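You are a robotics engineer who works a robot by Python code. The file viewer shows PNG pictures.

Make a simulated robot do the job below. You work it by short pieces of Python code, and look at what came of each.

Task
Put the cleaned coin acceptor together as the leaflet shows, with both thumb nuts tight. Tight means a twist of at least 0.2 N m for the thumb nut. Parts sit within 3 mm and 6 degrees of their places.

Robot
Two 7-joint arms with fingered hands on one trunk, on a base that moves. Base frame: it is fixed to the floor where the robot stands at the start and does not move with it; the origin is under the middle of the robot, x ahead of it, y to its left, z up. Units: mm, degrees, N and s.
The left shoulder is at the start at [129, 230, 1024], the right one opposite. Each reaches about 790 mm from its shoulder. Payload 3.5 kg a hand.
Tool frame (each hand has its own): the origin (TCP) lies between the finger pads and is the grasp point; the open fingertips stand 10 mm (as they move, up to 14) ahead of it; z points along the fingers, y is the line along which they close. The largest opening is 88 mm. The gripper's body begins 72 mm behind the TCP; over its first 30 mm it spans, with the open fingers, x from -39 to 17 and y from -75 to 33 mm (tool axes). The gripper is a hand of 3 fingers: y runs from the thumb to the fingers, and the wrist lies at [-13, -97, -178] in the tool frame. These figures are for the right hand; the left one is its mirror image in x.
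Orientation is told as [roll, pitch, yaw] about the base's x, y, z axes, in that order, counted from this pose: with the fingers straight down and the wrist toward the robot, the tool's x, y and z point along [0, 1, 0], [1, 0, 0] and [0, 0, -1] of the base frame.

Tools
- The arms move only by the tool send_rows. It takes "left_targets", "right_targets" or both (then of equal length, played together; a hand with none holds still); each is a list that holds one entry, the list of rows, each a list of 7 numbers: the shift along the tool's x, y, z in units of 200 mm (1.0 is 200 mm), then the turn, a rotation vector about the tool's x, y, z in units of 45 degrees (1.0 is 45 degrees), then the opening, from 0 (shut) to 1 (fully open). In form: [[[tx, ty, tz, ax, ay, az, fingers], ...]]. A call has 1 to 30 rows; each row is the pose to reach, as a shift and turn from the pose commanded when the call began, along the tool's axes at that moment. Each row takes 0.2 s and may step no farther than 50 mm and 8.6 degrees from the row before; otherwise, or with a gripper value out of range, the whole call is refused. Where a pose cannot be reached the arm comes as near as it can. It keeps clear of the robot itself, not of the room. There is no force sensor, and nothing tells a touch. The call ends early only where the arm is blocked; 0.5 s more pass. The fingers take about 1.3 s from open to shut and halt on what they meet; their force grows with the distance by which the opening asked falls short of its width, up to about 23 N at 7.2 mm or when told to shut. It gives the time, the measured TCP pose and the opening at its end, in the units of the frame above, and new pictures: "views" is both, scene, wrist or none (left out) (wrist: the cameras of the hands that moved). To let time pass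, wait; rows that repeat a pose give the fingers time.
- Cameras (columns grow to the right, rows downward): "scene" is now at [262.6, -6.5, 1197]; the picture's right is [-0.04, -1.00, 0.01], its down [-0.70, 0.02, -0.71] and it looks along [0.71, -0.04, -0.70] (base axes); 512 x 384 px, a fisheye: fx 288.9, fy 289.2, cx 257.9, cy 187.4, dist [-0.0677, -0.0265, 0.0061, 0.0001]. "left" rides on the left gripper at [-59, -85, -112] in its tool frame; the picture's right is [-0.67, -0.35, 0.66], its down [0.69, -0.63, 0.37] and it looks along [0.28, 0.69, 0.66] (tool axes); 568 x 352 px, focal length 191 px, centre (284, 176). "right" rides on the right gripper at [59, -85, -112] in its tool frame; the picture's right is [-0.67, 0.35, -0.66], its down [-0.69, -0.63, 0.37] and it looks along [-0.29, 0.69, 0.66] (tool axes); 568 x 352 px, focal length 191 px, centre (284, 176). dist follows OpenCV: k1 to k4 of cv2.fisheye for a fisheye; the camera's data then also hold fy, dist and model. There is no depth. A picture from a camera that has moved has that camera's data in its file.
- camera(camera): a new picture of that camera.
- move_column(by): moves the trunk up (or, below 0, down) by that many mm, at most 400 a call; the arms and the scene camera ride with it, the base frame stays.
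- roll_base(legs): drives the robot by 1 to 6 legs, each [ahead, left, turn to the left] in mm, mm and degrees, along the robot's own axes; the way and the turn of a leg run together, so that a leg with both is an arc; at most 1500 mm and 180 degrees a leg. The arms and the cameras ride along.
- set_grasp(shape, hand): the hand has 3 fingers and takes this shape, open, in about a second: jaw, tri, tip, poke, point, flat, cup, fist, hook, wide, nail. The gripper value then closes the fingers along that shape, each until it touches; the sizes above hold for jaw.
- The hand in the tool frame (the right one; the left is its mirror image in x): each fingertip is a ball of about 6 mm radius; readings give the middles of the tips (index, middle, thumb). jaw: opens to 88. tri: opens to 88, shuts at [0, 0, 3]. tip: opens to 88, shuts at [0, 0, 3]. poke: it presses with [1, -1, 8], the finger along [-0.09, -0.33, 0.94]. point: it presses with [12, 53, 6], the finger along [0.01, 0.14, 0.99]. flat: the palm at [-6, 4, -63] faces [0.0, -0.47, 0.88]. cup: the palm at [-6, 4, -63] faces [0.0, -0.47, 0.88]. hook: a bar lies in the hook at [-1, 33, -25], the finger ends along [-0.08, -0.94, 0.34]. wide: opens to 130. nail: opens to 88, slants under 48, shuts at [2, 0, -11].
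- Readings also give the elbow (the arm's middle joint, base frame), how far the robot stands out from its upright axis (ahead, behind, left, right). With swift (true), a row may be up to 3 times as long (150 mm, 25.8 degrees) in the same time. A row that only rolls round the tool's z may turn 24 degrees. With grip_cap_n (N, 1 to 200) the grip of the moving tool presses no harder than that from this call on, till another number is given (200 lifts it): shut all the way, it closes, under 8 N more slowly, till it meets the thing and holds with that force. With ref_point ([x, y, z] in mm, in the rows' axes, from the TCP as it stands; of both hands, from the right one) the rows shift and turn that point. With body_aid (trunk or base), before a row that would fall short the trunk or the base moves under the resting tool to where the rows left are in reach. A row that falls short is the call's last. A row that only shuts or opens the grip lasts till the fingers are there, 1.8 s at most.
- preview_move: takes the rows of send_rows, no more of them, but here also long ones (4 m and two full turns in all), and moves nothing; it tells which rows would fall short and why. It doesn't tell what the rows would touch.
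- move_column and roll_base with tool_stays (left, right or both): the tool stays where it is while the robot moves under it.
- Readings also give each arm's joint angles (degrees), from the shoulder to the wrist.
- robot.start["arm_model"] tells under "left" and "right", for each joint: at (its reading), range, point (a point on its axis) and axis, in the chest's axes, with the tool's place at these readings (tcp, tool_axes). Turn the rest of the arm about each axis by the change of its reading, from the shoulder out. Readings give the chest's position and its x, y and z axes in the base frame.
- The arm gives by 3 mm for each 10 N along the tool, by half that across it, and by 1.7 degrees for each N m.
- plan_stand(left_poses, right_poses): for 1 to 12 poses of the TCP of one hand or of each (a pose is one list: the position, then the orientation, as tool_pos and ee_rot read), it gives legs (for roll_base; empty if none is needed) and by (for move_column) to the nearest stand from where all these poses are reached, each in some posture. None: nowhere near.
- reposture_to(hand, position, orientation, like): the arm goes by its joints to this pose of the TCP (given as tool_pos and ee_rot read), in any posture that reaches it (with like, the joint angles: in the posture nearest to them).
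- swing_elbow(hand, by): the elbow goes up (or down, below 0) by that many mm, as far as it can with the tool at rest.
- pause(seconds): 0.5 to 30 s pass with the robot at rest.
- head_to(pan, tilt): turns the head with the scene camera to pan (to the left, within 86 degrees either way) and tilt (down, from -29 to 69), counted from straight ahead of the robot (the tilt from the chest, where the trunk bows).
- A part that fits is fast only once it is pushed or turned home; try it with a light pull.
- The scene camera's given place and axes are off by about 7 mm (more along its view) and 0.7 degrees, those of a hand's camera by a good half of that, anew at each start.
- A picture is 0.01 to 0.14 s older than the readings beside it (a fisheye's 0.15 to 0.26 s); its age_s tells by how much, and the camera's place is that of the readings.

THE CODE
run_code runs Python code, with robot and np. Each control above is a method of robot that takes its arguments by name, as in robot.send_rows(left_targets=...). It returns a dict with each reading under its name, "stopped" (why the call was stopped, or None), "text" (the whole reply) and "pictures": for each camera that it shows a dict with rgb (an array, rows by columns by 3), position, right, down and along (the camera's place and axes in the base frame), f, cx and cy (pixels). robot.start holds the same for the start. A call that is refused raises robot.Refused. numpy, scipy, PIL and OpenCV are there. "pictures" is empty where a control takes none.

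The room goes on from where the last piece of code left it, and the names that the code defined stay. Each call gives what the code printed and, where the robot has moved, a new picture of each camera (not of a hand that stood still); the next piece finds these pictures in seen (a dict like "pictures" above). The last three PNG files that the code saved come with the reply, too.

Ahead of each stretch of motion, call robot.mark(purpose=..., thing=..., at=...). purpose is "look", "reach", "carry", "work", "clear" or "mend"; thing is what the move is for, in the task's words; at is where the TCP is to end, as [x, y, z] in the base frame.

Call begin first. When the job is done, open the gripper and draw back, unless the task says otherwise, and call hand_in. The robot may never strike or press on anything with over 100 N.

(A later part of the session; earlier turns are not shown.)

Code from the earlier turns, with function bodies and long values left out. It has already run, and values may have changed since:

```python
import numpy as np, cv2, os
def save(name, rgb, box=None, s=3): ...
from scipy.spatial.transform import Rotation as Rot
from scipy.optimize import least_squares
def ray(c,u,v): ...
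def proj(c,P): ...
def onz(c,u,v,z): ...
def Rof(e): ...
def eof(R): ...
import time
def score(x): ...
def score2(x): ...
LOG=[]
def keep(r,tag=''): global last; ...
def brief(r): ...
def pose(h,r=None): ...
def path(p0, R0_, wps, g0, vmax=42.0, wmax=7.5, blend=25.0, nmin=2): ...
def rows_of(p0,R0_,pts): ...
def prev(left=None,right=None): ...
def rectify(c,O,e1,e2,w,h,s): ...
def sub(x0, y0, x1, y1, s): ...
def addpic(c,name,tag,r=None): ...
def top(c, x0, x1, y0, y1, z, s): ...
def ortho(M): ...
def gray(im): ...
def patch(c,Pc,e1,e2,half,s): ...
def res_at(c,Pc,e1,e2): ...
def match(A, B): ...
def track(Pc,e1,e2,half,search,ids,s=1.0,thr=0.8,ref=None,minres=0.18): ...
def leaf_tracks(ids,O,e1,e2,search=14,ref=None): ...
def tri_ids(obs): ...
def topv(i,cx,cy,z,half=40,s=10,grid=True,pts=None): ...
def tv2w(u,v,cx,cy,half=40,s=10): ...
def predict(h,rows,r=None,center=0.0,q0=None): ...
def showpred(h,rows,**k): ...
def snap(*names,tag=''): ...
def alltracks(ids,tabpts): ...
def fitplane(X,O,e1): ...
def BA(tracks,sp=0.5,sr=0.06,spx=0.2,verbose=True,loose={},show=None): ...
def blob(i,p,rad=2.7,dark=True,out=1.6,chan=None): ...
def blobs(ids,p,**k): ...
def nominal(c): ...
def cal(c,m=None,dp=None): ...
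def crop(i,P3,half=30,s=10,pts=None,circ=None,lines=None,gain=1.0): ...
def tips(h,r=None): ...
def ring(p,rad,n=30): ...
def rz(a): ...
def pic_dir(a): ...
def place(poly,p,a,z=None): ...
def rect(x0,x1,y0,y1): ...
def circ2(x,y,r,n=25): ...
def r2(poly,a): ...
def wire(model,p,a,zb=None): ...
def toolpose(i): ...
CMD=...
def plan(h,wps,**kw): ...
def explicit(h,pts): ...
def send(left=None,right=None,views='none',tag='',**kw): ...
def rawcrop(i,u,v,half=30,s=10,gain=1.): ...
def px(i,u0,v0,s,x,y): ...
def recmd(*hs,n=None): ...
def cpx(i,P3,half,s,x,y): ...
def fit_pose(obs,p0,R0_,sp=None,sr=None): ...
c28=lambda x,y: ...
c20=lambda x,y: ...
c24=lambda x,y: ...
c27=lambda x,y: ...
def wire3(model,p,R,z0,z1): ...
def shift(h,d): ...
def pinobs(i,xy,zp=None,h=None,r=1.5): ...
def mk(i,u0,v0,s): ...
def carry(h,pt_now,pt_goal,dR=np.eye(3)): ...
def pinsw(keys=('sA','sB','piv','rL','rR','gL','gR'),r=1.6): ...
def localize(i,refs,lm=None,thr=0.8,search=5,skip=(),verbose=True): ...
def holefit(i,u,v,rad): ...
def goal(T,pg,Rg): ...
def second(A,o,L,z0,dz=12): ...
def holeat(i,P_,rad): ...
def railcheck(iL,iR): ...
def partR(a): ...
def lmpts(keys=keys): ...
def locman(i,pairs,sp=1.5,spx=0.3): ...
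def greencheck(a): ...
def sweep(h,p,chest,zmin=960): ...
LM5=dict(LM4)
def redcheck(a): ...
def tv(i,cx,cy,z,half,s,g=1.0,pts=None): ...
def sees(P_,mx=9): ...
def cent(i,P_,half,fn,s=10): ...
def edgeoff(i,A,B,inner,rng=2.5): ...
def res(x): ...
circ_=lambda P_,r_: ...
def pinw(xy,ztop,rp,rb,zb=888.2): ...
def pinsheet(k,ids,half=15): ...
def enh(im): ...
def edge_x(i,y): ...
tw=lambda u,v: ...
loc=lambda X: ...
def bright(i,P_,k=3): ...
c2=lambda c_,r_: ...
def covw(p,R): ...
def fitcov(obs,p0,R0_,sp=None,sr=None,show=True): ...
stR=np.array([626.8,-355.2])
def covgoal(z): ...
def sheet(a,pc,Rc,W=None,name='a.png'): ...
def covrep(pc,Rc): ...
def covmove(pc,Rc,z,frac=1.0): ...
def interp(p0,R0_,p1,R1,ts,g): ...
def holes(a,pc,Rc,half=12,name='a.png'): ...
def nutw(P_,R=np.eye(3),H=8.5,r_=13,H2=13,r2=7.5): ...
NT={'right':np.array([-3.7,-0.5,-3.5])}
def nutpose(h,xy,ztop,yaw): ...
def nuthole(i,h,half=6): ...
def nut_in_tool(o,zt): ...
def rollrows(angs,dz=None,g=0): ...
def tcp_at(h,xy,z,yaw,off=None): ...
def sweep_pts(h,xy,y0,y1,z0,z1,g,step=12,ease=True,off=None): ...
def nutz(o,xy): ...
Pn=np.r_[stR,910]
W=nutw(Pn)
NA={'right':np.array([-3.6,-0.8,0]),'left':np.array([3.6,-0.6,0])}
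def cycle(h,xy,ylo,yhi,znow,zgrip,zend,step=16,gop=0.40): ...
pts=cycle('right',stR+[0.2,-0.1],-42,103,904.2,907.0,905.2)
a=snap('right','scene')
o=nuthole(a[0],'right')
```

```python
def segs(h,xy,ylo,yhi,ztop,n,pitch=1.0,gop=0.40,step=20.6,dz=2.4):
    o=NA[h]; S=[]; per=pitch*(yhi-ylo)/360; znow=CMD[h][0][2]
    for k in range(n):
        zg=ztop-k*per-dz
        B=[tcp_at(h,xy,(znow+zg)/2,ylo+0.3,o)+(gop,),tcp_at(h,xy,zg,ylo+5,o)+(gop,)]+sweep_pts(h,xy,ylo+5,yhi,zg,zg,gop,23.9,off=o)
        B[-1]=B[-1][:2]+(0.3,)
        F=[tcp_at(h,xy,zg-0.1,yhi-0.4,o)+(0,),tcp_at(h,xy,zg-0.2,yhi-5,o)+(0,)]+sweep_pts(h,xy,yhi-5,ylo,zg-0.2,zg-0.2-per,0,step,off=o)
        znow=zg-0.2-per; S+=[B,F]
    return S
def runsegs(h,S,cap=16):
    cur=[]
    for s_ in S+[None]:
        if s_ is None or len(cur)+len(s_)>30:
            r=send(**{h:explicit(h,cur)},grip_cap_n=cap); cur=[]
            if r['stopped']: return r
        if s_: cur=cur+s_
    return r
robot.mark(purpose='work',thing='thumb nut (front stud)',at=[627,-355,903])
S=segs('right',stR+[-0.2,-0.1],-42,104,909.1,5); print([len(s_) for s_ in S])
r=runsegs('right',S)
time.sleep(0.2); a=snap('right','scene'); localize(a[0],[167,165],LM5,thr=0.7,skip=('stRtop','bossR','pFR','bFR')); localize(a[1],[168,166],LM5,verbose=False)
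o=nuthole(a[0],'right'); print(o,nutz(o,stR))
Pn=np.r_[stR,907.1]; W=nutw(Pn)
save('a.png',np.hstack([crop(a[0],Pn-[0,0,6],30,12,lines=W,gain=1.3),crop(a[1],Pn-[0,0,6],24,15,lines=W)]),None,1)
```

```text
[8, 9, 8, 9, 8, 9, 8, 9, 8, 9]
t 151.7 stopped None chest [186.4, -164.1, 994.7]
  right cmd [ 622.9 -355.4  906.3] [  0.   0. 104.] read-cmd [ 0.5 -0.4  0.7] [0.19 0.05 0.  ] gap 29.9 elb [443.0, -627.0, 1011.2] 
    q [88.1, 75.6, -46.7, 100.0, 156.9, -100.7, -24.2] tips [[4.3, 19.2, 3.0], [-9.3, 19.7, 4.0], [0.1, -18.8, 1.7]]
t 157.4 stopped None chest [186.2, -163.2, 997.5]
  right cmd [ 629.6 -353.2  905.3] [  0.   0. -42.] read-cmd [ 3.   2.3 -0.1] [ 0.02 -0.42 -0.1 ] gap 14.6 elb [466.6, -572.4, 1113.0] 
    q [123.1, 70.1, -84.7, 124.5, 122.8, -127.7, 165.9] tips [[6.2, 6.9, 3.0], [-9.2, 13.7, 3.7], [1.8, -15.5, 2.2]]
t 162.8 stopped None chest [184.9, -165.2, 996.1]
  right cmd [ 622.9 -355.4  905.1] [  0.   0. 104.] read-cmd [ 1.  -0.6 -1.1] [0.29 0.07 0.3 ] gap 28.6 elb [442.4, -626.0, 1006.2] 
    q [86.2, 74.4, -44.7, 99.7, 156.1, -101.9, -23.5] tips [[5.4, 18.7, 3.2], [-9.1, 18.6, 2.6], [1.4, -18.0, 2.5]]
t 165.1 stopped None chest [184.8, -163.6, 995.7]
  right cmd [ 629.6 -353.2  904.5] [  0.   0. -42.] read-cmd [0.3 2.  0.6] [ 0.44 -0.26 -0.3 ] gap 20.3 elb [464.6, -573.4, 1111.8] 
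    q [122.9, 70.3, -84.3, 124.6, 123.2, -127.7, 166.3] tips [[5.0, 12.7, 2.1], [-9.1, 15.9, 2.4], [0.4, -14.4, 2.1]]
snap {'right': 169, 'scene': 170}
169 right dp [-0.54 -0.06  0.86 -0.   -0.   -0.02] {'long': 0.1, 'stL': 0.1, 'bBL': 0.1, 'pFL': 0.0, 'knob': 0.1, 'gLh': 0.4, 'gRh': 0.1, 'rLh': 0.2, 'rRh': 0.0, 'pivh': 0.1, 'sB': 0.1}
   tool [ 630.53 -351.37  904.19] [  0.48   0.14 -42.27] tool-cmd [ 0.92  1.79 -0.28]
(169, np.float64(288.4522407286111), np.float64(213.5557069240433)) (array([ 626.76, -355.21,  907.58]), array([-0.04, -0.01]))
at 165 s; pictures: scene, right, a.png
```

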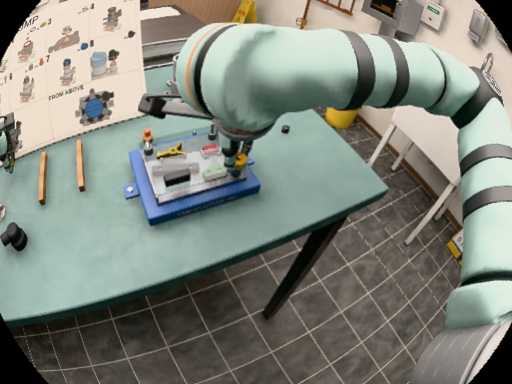

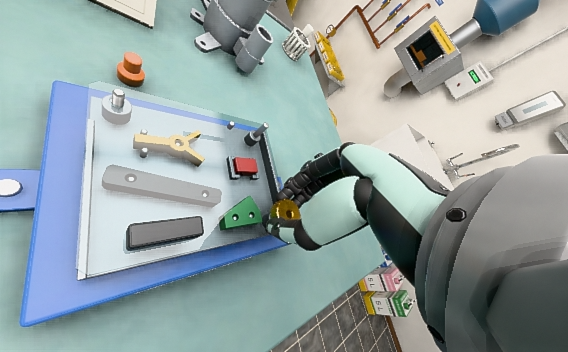

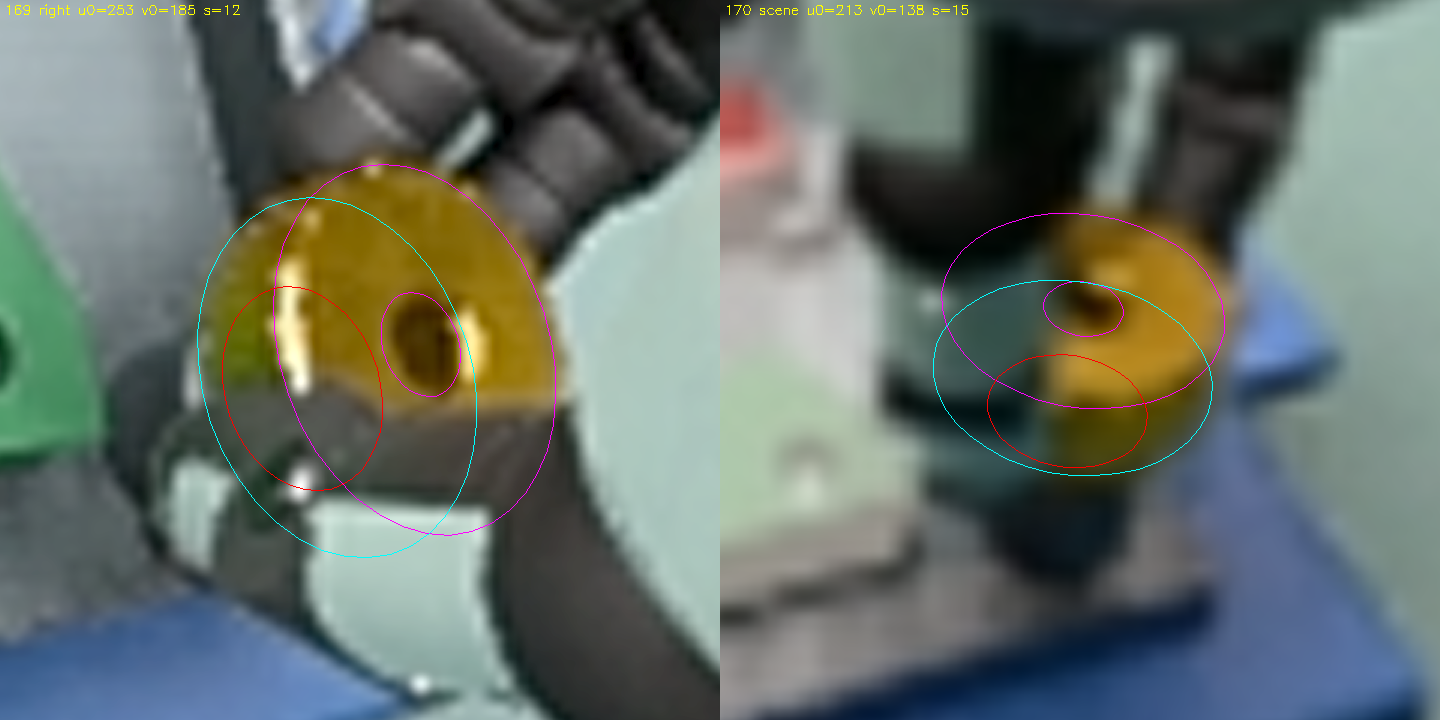

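```python
S=segs('right',stR+[-0.3,-0.3],-42,104,907.5,3,pitch=0.9,step=15.8); print([len(s_) for s_ in S])
r=runsegs('right',S)
def meas(h,xy,refs,zt):
    time.sleep(0.2); a=snap(h,'scene'); localize(a[0],refs,LM5,thr=0.7,skip=('stRtop','bossR','pFR','bFR') if h=='right' else ('stL','bBL','knob')); localize(a[1],[170,166,135],LM5,verbose=False)
    o=nuthole(a[0],h); print(o,nutz(o,xy))
    Pn=np.r_[xy,zt]; W=nutw(Pn)
    save('a.png',np.hstack([crop(a[0],Pn-[0,0,6],30,12,lines=W,gain=1.3),crop(a[1],Pn-[0,0,6],24,15,lines=W)]),None,1); return a
a=meas('right',stR,[169,167,165],906.5)
```

```text
[8, 11, 8, 11, 8, 11]
t 171.0 stopped None chest [185.1, -165.1, 995.5]
  right cmd [ 622.8 -355.6  904.7] [  0.   0. 104.] read-cmd [ 0.1  0.8 -1.9] [ 0.24 -0.15  0.1 ] gap 27.8 elb [441.9, -624.6, 1003.3] 
    q [85.0, 74.0, -43.0, 100.2, 155.5, -102.4, -22.6] tips [[4.5, 17.6, 3.2], [-8.7, 18.4, 2.5], [0.2, -18.3, 2.4]]
t 177.6 stopped None chest [184.8, -164.8, 995.5]
  right cmd [ 629.5 -353.4  903.8] [  0.   0. -42.] read-cmd [ 0.4  0.8 -0.3] [-0.2  -0.22  0.  ] gap 17.2 elb [467.6, -573.5, 1110.4] 
    q [122.2, 70.1, -83.6, 124.7, 123.4, -128.9, 166.5] tips [[6.7, 11.6, 3.5], [-9.6, 14.7, 3.2], [0.1, -15.4, 2.2]]
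snap {'right': 171, 'scene': 172}
171 right dp [-0.14 -0.64  0.54 -0.02 -0.01  0.06] {'long': 0.1, 'stL': 0.0, 'bBL': 0.1, 'pFL': 0.0, 'knob': 0.1, 'gLh': 0.1, 'gRh': 0.1, 'rLh': 0.1, 'rRh': 0.1, 'pivh': 0.2, 'sB': 0.2}
   tool [ 630.81 -352.88  903.35] [  0.04  -0.23 -41.97] tool-cmd [ 1.31  0.48 -0.46]
(171, np.float64(287.16153758886026), np.float64(214.44552315389967)) (array([ 626.44, -355.27,  906.54]), array([-0.36, -0.07]))
at 178 s; pictures: scene, right, a.png
```

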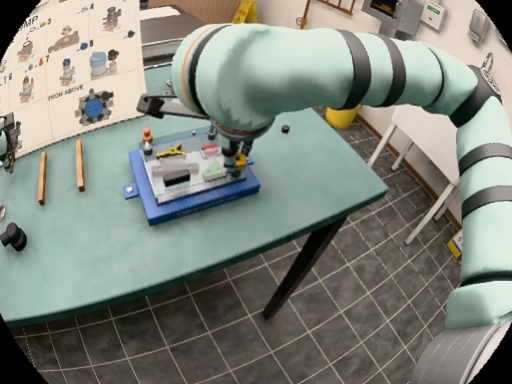

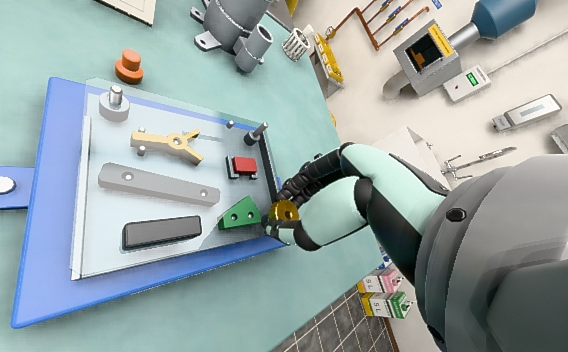

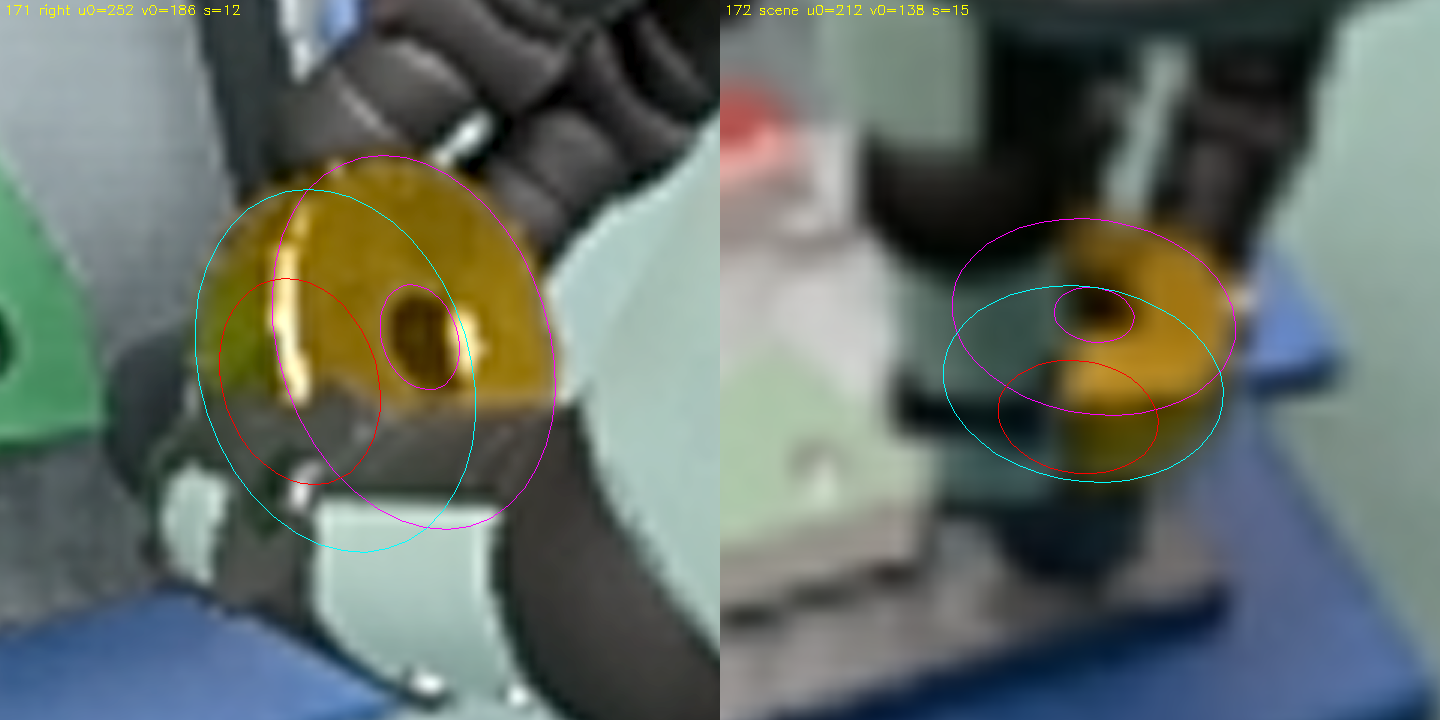

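```python
S=segs('right',stR+[-0.3,-0.3],-42,104,906.6,3,pitch=0.85,step=15.8,dz=2.2)
r=runsegs('right',S)
a=meas('right',stR,[171,169,167],905.5)
```

```text
t 183.5 stopped None chest [185.2, -165.0, 995.5]
  right cmd [ 622.8 -355.6  904.1] [  0.   0. 104.] read-cmd [ 0.1 -0.2 -0.3] [ 0.15 -0.17 -0.  ] gap 26.6 elb [437.7, -625.1, 1003.5] 
    q [84.8, 73.8, -42.6, 100.0, 155.5, -102.9, -22.1] tips [[5.1, 16.7, 2.1], [-9.8, 20.0, 2.7], [0.1, -15.4, 2.2]]
t 190.0 stopped None chest [188.2, -161.6, 996.2]
  right cmd [ 629.5 -353.4  903.2] [  0.   0. -42.] read-cmd [ 4.7  4.3 -0.4] [ 0.18 -0.7   0.1 ] gap 11.9 elb [466.6, -570.6, 1109.3] 
    q [121.7, 70.1, -83.1, 124.9, 122.5, -128.7, 166.7] tips [[5.2, 3.4, 0.8], [-9.0, 13.8, 4.4], [6.8, -5.9, -0.9]]
snap {'right': 173, 'scene': 174}
173 right dp [-0.26 -1.14  0.62 -0.06  0.04  0.05] {'long': 0.1, 'stL': 0.1, 'bBL': 0.1, 'pFL': 0.2, 'knob': 0.2, 'gLh': 0.1, 'gRh': 0.1, 'rLh': 0.1, 'rRh': 0.1, 'pivh': 0.0, 'sB': 0.3}
   tool [ 635.41 -349.25  902.6 ] [  0.52  -0.42 -41.94] tool-cmd [ 5.9   4.11 -0.57]
(173, np.float64(288.7391091034012), np.float64(214.35722656133268)) (array([ 631.17, -354.31,  904.88]), array([4.37, 0.89]))
at 190 s; pictures: scene, right, a.png
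```

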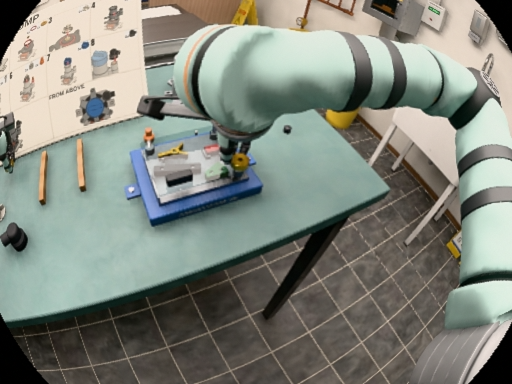

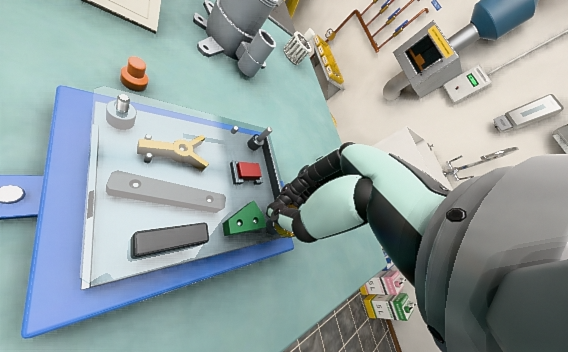

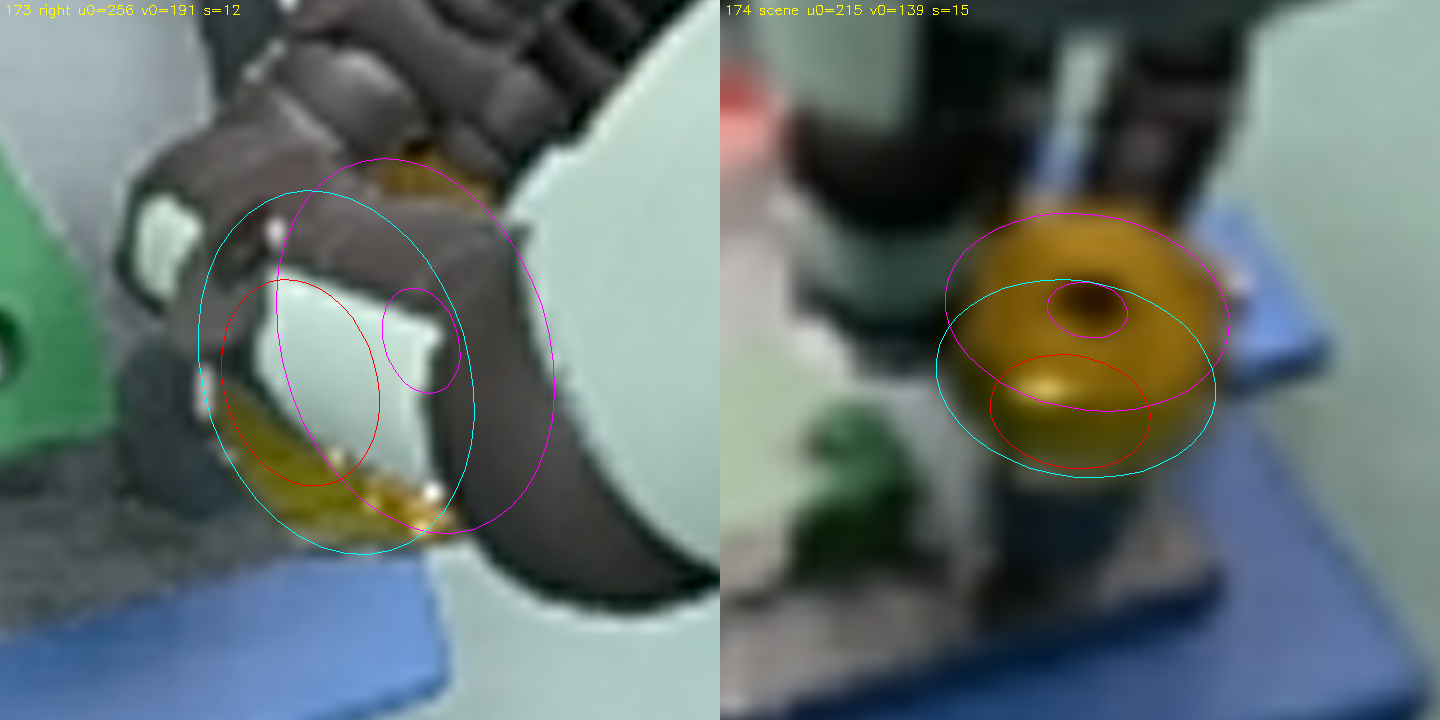

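```python
NA={'right':np.array([-1.3,-0.5,0]),'left':np.array([1.3,-0.5,0])}
p,R=CMD['right']
r=send(right=explicit('right',[(p+[0.5,0.5,0.2],R,0.42),(p+[1,1,0.3],R,0.42),(p+[0,0,0.4],R,0.42)]),grip_cap_n=200)
time.sleep(0.2); a=snap('right','scene'); localize(a[0],[171,169,167],LM5,thr=0.7,skip=('stRtop','bossR','pFR','bFR')); localize(a[1],[172,170],LM5,verbose=False)
Pn=np.r_[stR,905.5]; W=nutw(Pn)
save('a.png',np.hstack([crop(a[0],Pn-[0,0,6],30,12,lines=W,gain=1.3),crop(a[1],Pn-[0,0,6],24,15,lines=W)]),None,1)
```

```text
t 192.3 stopped None chest [184.9, -164.3, 995.9]
  right cmd [ 629.5 -353.4  903.6] [  0.   0. -42.] read-cmd [-0.8 -0.5  0.1] [-0.15  0.13 -0.  ] gap 38.9 elb [465.4, -572.9, 1108.3] 
    q [122.0, 70.2, -83.5, 124.7, 123.7, -129.0, 166.4] tips [[4.1, 24.1, 2.6], [-8.4, 24.9, 3.1], [0.0, -24.3, 2.2]]
snap {'right': 175, 'scene': 176}
175 right dp [-0.77 -0.8   0.57  0.02  0.01  0.  ] {'long': 0.1, 'stL': 0.0, 'bBL': 0.1, 'pFL': 0.0, 'knob': 0.0, 'gLh': 0.1, 'gRh': 0.1, 'rLh': 0.0, 'rRh': 0.1, 'pivh': 0.1, 'sB': 0.1}
   tool [ 630.01 -353.57  903.1 ] [ -0.19   0.02 -41.97] tool-cmd [ 0.51 -0.21 -0.47]
at 192 s; pictures: scene, right, a.png
```

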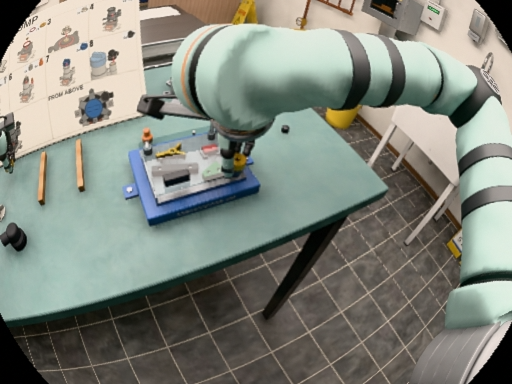

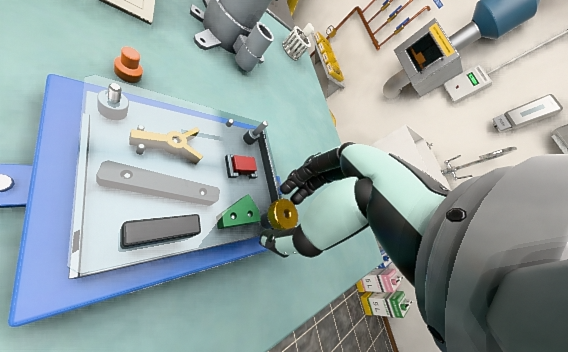

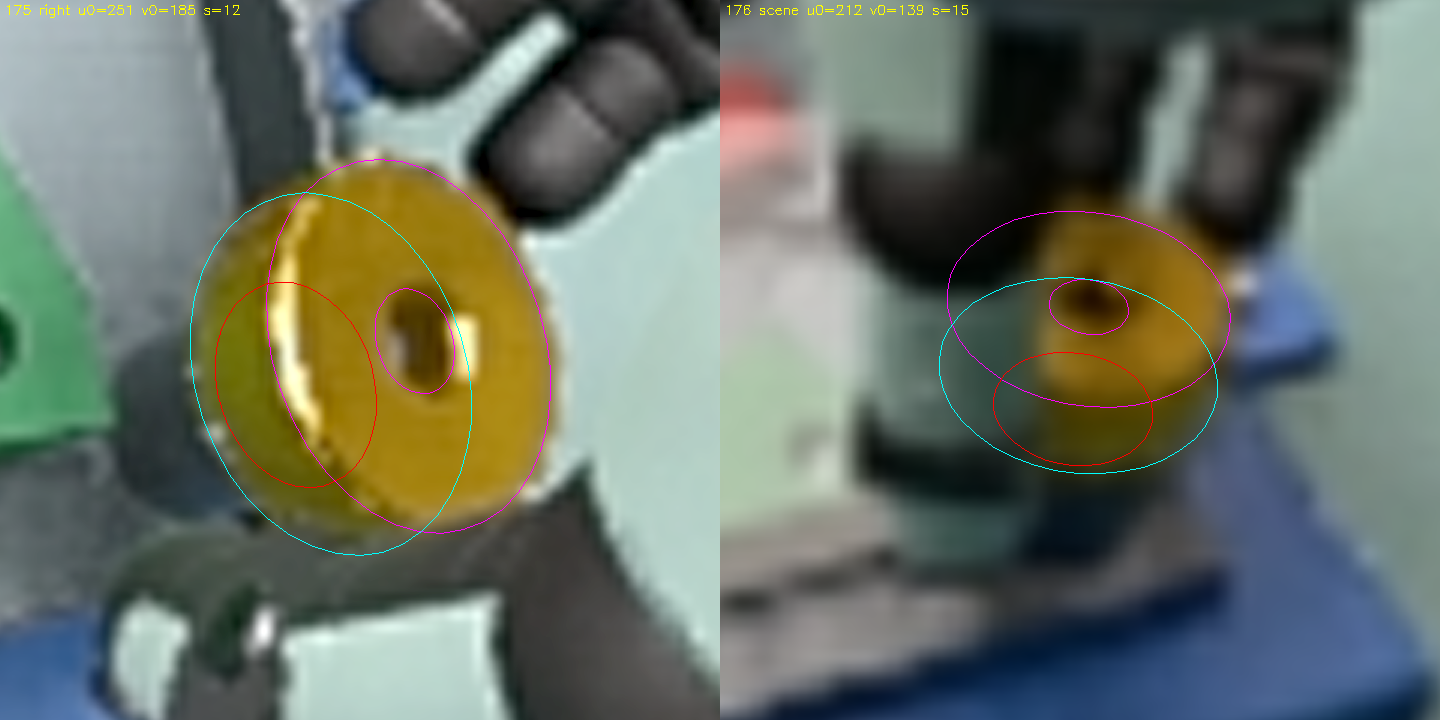

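```python
def stroke(h,xy,ylo,yhi,ztop,gc=0.17,step=15.8,dz=2.3,gop=0.40,opened=False,per=0.32,y0=None):
    o=NA[h]; znow=CMD[h][0][2]; zg=ztop-dz; y0=eof(CMD[h][1])[2] if y0 is None else y0
    B=[] if opened else [tcp_at(h,xy,(znow+zg)/2,y0+0.3,o)+(gop,)]
    B+=[tcp_at(h,xy,zg,y0+6,o)+(gop,)]+sweep_pts(h,xy,y0+6,yhi,zg,zg,gop,23.9,off=o); B[-1]=B[-1][:2]+(0.32,)
    F=[tcp_at(h,xy,zg-0.1,yhi-0.4,o)+(gc,),tcp_at(h,xy,zg-0.2,yhi-6,o)+(gc,)]+sweep_pts(h,xy,yhi-6,ylo,zg-0.2,zg-0.2-per,gc,step,off=o)
    return B,F
def nutfit(i,xy,z0):
    # height of the nut's top from its far rim and its silhouette (edge search along normals)
    c=cal(i); g=c['rgb'].astype(np.float32); f=g[...,0]-g[...,2]; best=[]
    d=np.asarray(xy)-c['position'][:2]; a0=np.arctan2(d[1],d[0])
    for t in a0+np.radians(np.arange(-50,51,10)):
        zs=np.arange(z0-3,z0+3,0.05); Pz=np.c_[np.tile(np.asarray(xy)+13.1*np.array([np.cos(t),np.sin(t)]),(len(zs),1)),zs]; uv=proj(c,Pz).astype(np.float32)
        pr=cv2.remap(f,uv[None,:,0],uv[None,:,1],cv2.INTER_CUBIC)[0]
        if pr[:10].mean()>50 and pr[-10:].mean()<20: best.append(zs[np.argmin(abs(pr-(pr[:10].mean()+pr[-10:].mean())/2))])
    return np.round(best,1),np.round(np.median(best),2) if best else None
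for i,z in ((165,910),(167,909.6),(169,908),(171,907),(175,906)): print(i,nutfit(i,stR,z))
B,F=stroke('right',stR+[-0.2,0],-42,104,906.1,opened=True)
r=send(right=explicit('right',B+F),grip_cap_n=200)
a=meas('right',stR,[175,171,169],905.7); print(nutfit(a[0],stR,905.7))
```

```text
165 (array([910. , 909.3, 909.3, 909.3, 909.5, 909.9, 909.8, 909.5, 909.9]), np.float64(909.55))
167 (array([909. , 909. , 909.1, 909.6, 909.5, 909.5, 909.8, 909.3]), np.float64(909.4))
169 (array([907.9, 907.6, 907.4, 907.5, 908.1, 908. , 907.6, 907.9, 907.8]), np.float64(907.85))
171 (array([906.6, 906.5, 906.4, 906.6, 907.1, 907.1, 906.7, 907. , 906.7]), np.float64(906.7))
175 (array([905.6, 905.9, 905.7, 905.9, 905.8, 905.8, 905.6, 906. , 906.1, 906.3, 905.2]), np.float64(905.85))
t 196.4 stopped None chest [186.7, -163.5, 994.3]
  right cmd [ 627.8 -354.6  903.3] [  0.   0. -42.] read-cmd [2.5 1.8 0.9] [-0.13 -0.29  0.4 ] gap 16.3 elb [466.4, -572.0, 1105.4] 
    q [122.1, 70.7, -82.6, 125.4, 124.1, -129.9, 166.8] tips [[5.9, 12.9, 2.9], [-9.0, 15.0, 3.6], [3.2, -15.5, 2.4]]
snap {'right': 177, 'scene': 178}
177 right dp [-0.64 -0.19  0.19 -0.04  0.04 -0.  ] {'long': 0.1, 'stL': 0.0, 'bBL': 0.1, 'pFL': 0.1, 'knob': 0.2, 'gLh': 0.1, 'gRh': 0.1, 'rLh': 0.1, 'rRh': 0.1, 'pivh': 0.0, 'sB': 0.1}
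   tool [ 630.74 -352.33  903.76] [ -0.03  -0.33 -41.66] tool-cmd [2.9  2.24 0.48]
(177, np.float64(286.97564083942643), np.float64(214.06169002137273)) (array([ 626.83, -355.19,  906.36]), array([0.03, 0.01]))
(array([906.3, 905.7, 906.2, 906.4, 906.1, 906. , 906.6, 905.6]), np.float64(906.17))
at 196 s; pictures: scene, right, a.png
```

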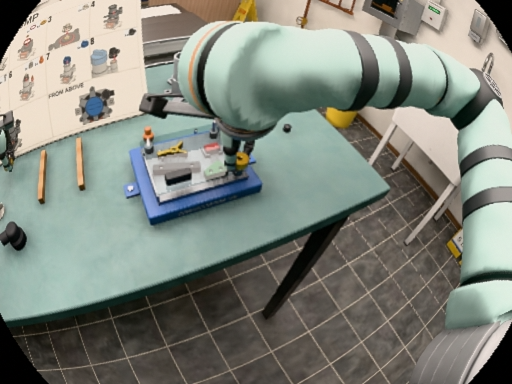

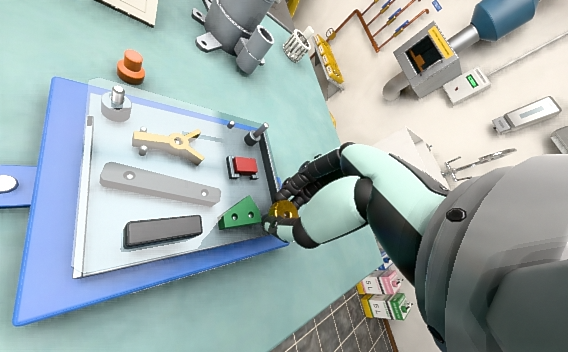

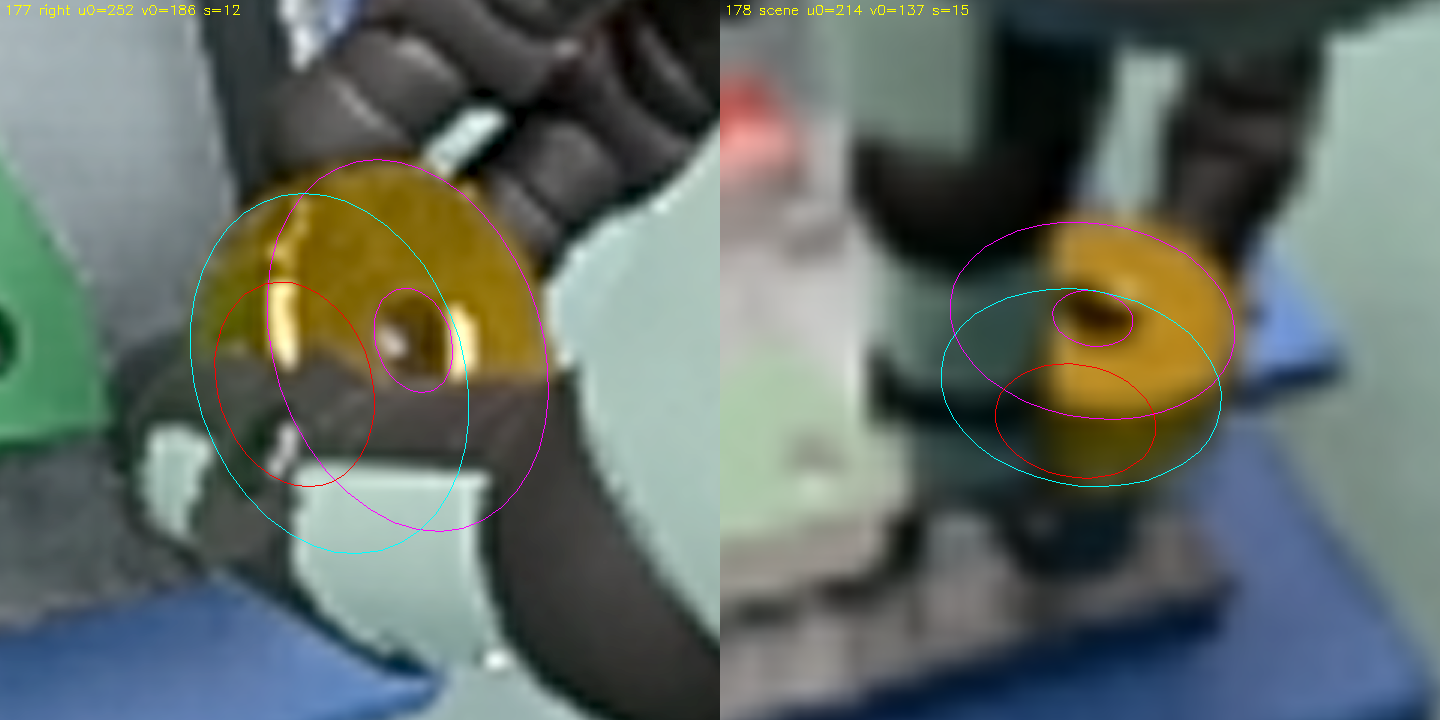

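```python
def bgrot(i,j,mask=None,depth=2500.):
    A=cv2.cvtColor(LOG[i]['rgb'],cv2.COLOR_RGB2GRAY); B=cv2.cvtColor(LOG[j]['rgb'],cv2.COLOR_RGB2GRAY); ci,cj=cal(i),cal(j)
    pts=cv2.goodFeaturesToTrack(A,300,0.02,6,mask=mask); d=np.array([np.ravel(ray(ci,u,v)) for u,v in pts[:,0]]); d/=np.linalg.norm(d,axis=1,keepdims=True)
    q,st,_=cv2.calcOpticalFlowPyrLK(A,B,pts,None,winSize=(13,13),maxLevel=2); ok=st[:,0]==1
    dd=np.where(d[:,2]<-0.3,ci['position'][2]/np.maximum(-d[:,2],1e-3),depth); X=ci['position']+d*np.minimum(dd,depth)[:,None]
    def f(w):
        R=Rot.from_rotvec(w,degrees=True).as_matrix(); c=dict(cj); c['right'],c['down'],c['along']=[R@cj[k] for k in('right','down','along')]
        return (proj(c,X[ok])-q[ok,0]).ravel()
    s=least_squares(f,np.zeros(3),loss='cauchy',f_scale=0.2); R=Rot.from_rotvec(s.x,degrees=True).as_matrix()
    return Rot.from_matrix(R@toolpose(j)[1]@toolpose(i)[1].T).as_rotvec(degrees=True),ok.sum(),np.median(abs(s.fun))
mask=np.zeros((352,568),np.uint8); mask[:135,345:]=255; mask[265:,300:405]=255
for j in (165,167,169,171,173,177): print(j,bgrot(175,j,mask))
ims=[crop(i,np.r_[stR,903],12,20,gain=1.3) for i in (169,171,175,177)]
save('a.png',np.vstack([np.hstack(ims[:2]),np.hstack(ims[2:])]),None,1)
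```

```text
165 (array([ 0.03, -0.04, -0.04]), np.int64(158), np.float64(0.1339587419857935))
167 (array([-0.09, -0.3 ,  0.11]), np.int64(155), np.float64(0.1919205658689478))
169 (array([ 0.57, -0.33, -0.28]), np.int64(157), np.float64(0.12960066258785474))
171 (array([ 0.04, -0.3 , -0.  ]), np.int64(158), np.float64(0.1160226092218295))
173 (array([ 0.27, -0.85,  0.11]), np.int64(158), np.float64(0.10392171626665458))
177 (array([-0.1 , -0.34,  0.31]), np.int64(157), np.float64(0.16039557489625622))
at 196 s; pictures: a.png
```

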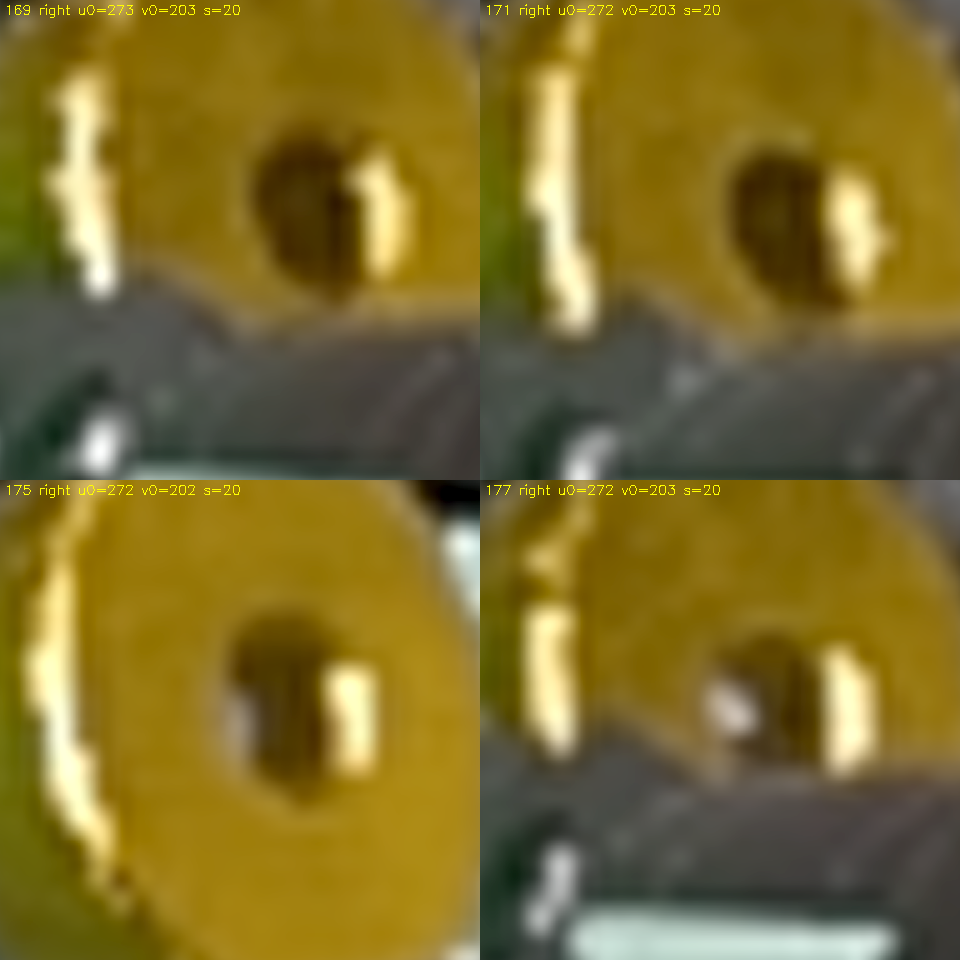

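```python
NA={'right':np.array([-3.5,-0.6,0]),'left':np.array([3.5,-0.6,0])}
B,F=stroke('right',stR+[-0.2,0],-42,104,906.0)
B[-1]=B[-1][:2]+(0.36,)
r=send(right=explicit('right',B),grip_cap_n=200)
time.sleep(0.2); a0=snap('right','scene'); localize(a0[0],[163,160,157],LM5,thr=0.7); localize(a0[1],[164,158],LM5,verbose=False)
o=nuthole(a0[0],'right'); print(o,nutz(o,stR)); Pn=np.r_[stR,905.8]
save('a.png',np.hstack([crop(a0[0],Pn-[0,0,3],24,15,lines=nutw(Pn)),crop(a0[1],Pn-[0,0,6],24,15,lines=nutw(Pn))]),None,1)
```

```text
t 198.5 stopped None chest [186.7, -163.1, 995.2]
  right cmd [ 623.1 -355.5  903.7] [  0.   0. 104.] read-cmd [ 0.  -1.6 -0.4] [ 0.27 -0.24  0.1 ] gap 31.7 elb [447.5, -627.9, 995.9] 
    q [84.1, 73.3, -40.9, 99.9, 155.5, -103.9, -21.3] tips [[5.6, 21.6, 3.8], [-9.1, 23.4, 3.2], [0.3, -21.0, 1.8]]
snap {'right': 179, 'scene': 180}
179 right dp [ 0.65 -0.52 -0.14 -0.02  0.01  0.02] {'tabR': 0.2, 'bFL': 0.2, 'bFR': 0.2, 'pFR': 0.1, 'long': 0.0, 'pFL': 0.1, 'knob': 0.5}
   tool [ 623.08 -356.68  904.09] [ -0.28  -0.19 104.07] tool-cmd [ 0.03 -1.21  0.39]
(179, np.float64(286.20523199139524), np.float64(212.75505523307413)) (array([ 627.08, -355.32,  905.57]), array([ 0.28, -0.12]))
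at 198 s; pictures: scene, right, a.png
```

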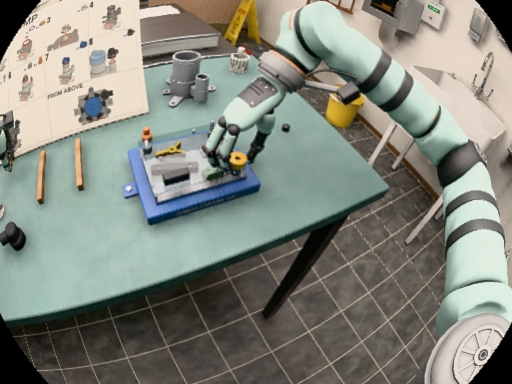

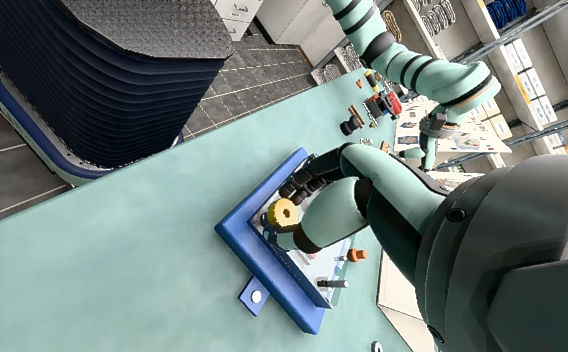

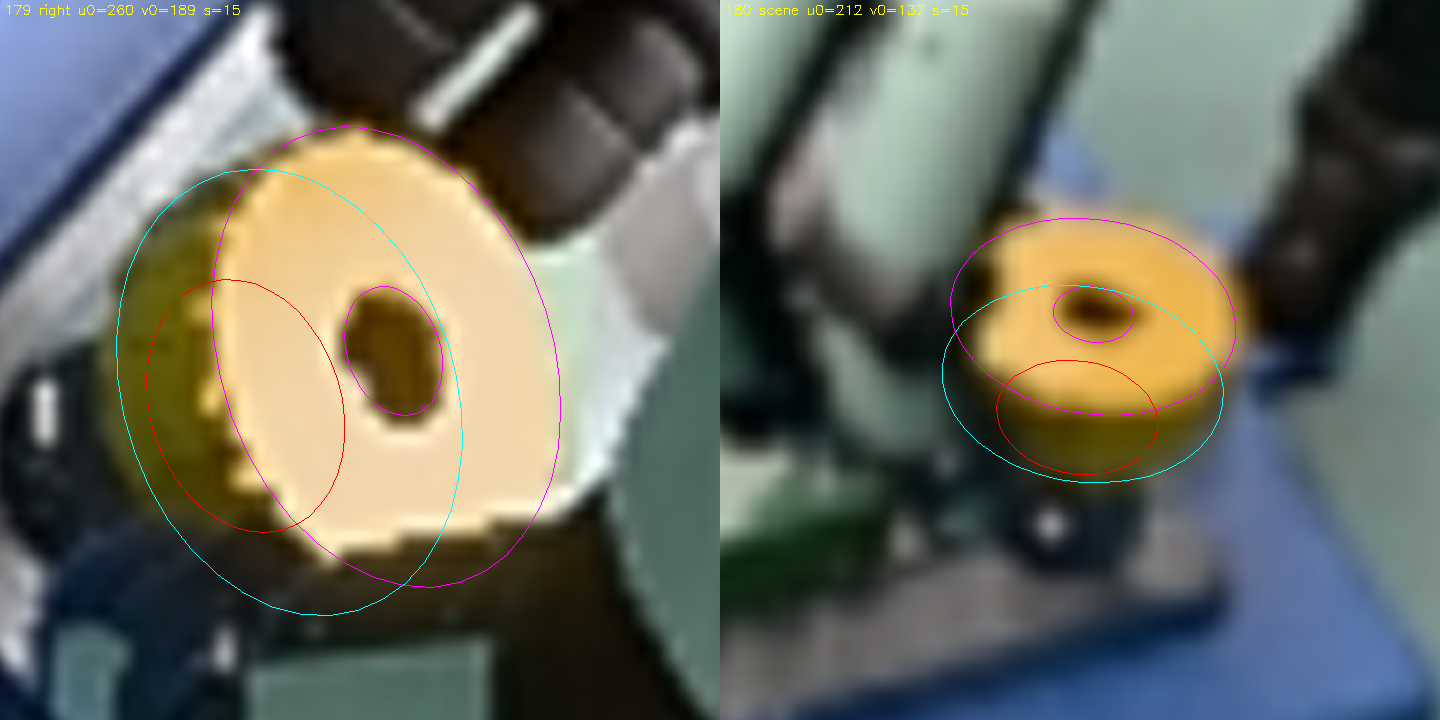

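```python
xy=stR+[-0.2,0.4]; o=NA['right']
pts=[tcp_at('right',xy,903.5,103.8,o)+(0.16,),tcp_at('right',xy,903.4,101,o)+(0.16,),tcp_at('right',xy,903.3,92,o)+(0.16,),tcp_at('right',xy,903.3,82,o)+(0.16,),tcp_at('right',xy,903.2,74,o)+(0.16,)]
r=send(right=explicit('right',pts),grip_cap_n=200)
time.sleep(0.1); a=snap('right','scene'); localize(a[0],[179,163,160,154],LM5,thr=0.7); 
save('a.png',np.hstack([rawcrop(179,284,213,24,15),rawcrop(a[0],284,213,24,15)]),None,1)
```

```text
t 200.0 stopped None chest [184.6, -164.9, 993.9]
  right cmd [ 623.4 -353.3  903.2] [ 0.  0. 74.] read-cmd [-2.6  0.3 -1.1] [ 0.12  0.07 -0.1 ] gap 17.7 elb [407.4, -649.7, 1008.7] 
    q [80.3, 81.8, -39.6, 112.5, 135.9, -82.1, 0.9] tips [[4.6, 10.4, 2.5], [-7.3, 14.8, 3.7], [-3.1, -15.4, 1.8]]
snap {'right': 181, 'scene': 182}
181 right dp [-0.6   0.23 -0.21 -0.01 -0.01 -0.02] {'tabR': 1.1, 'pFL': 0.1, 'stRtop': 2.0}
   tool [ 620.44 -353.5   901.73] [ 0.1  -0.1  73.92] tool-cmd [-2.96 -0.24 -1.47]
at 200 s; pictures: scene, right, a.png
```

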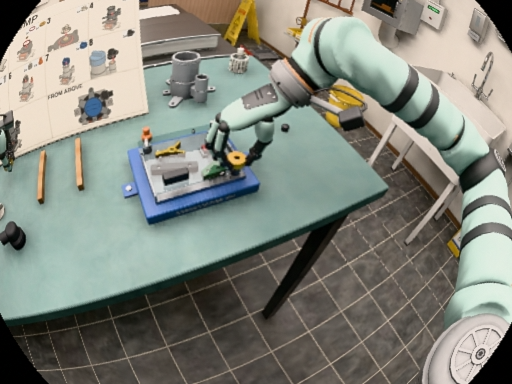

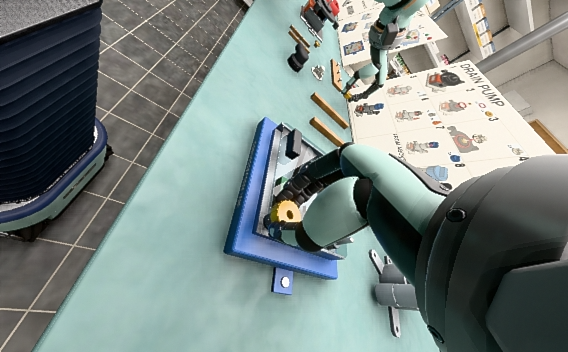

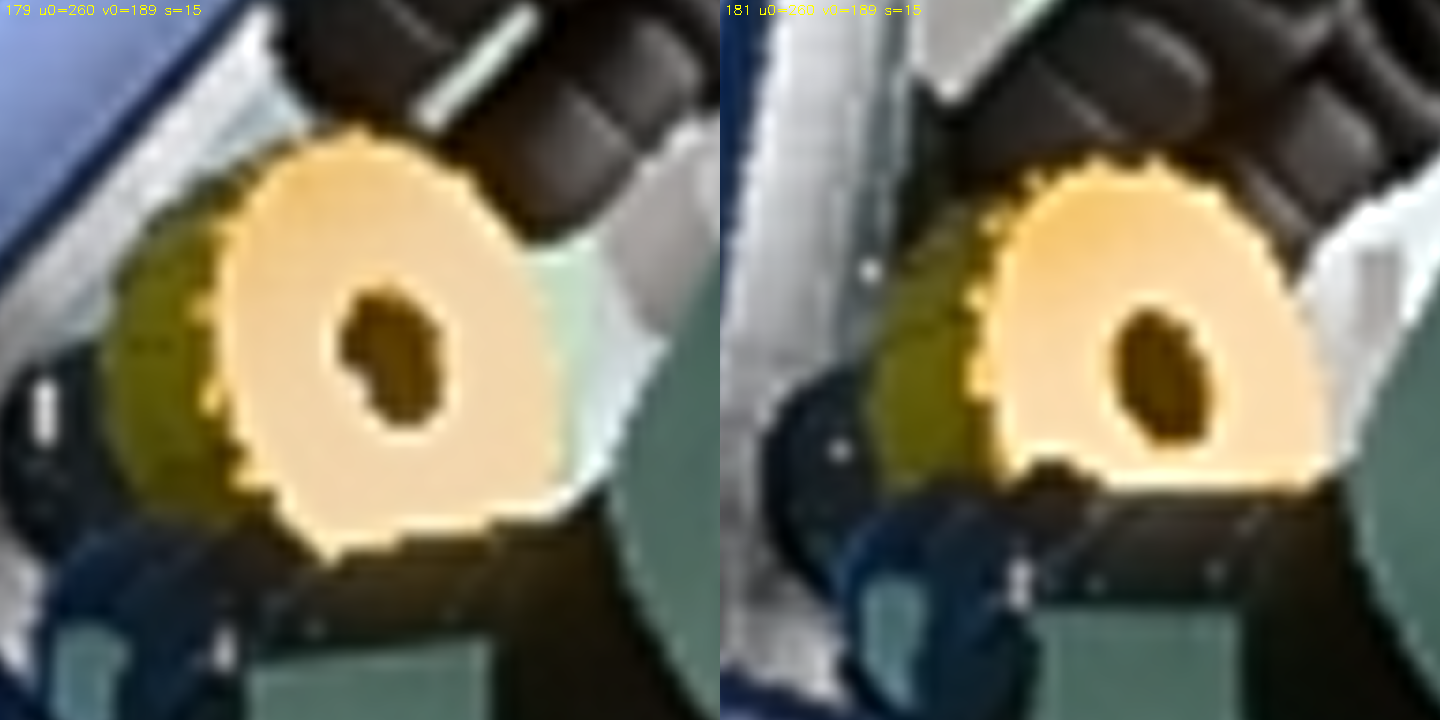

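```python
def teeth(i,h,zt=None,r0=12.2,r1=13.6):
    o=nuthole(i,h); pt,Rt=toolpose(i); c=cal(i); z=zt; X=onz(c,o[1],o[2],z)
    th=np.radians(np.arange(0,360,1.0)); rr=np.linspace(10,15.5,56)
    Pz=X+np.stack([np.outer(rr,np.cos(th)),np.outer(rr,np.sin(th)),np.zeros((56,360))],-1)
    uv=proj(c,Pz.reshape(-1,3)).reshape(56,360,2).astype(np.float32)
    im=cv2.remap(np.ascontiguousarray(c['rgb']),uv[...,0],uv[...,1],cv2.INTER_CUBIC)
    im=cv2.resize(im,None,fx=4,fy=3,interpolation=cv2.INTER_CUBIC)
    for t in range(0,360,20): cv2.line(im,(t*4,0),(t*4,10),(255,0,0),1); cv2.putText(im,str(t),(t*4+2,20),0,0.4,(255,0,0),1)
    cv2.putText(im,'%d yaw %.1f'%(i,eof(Rt)[2]),(5,50),0,0.6,(0,0,255),2); return im
pts=[tcp_at('right',xy,903.2,70,o)+(0.16,),tcp_at('right',xy,903.2,67,o)+(0.16,)]
r=send(right=explicit('right',pts),grip_cap_n=200)
time.sleep(0.1); a=snap('right')
save('a.png',np.vstack([teeth(126,'right',864) if False else teeth(137,'right',921),teeth(179,'right',905.6),teeth(181,'right',905.6),teeth(a[0],'right',905.6)]),None,1)
save('b.png',np.hstack([rawcrop(181,284,213,24,15),rawcrop(a[0],284,213,24,15)]),None,1)
```

```text
t 200.8 stopped None chest [184.8, -164.7, 993.9]
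  right cmd [ 623.6 -352.9  903.2] [ 0.  0. 67.] read-cmd [-1.5  0.5  0. ] [ 0.15 -0.17  0.2 ] gap 18.1 elb [404.7, -652.0, 1017.6] 
    q [80.5, 83.5, -40.1, 115.2, 130.8, -78.6, 7.9] tips [[6.2, 10.7, 1.3], [-8.8, 14.9, 2.8], [-2.5, -17.3, 1.7]]
snap {'right': 183}
at 201 s; pictures: scene, right, a.png, b.png
```

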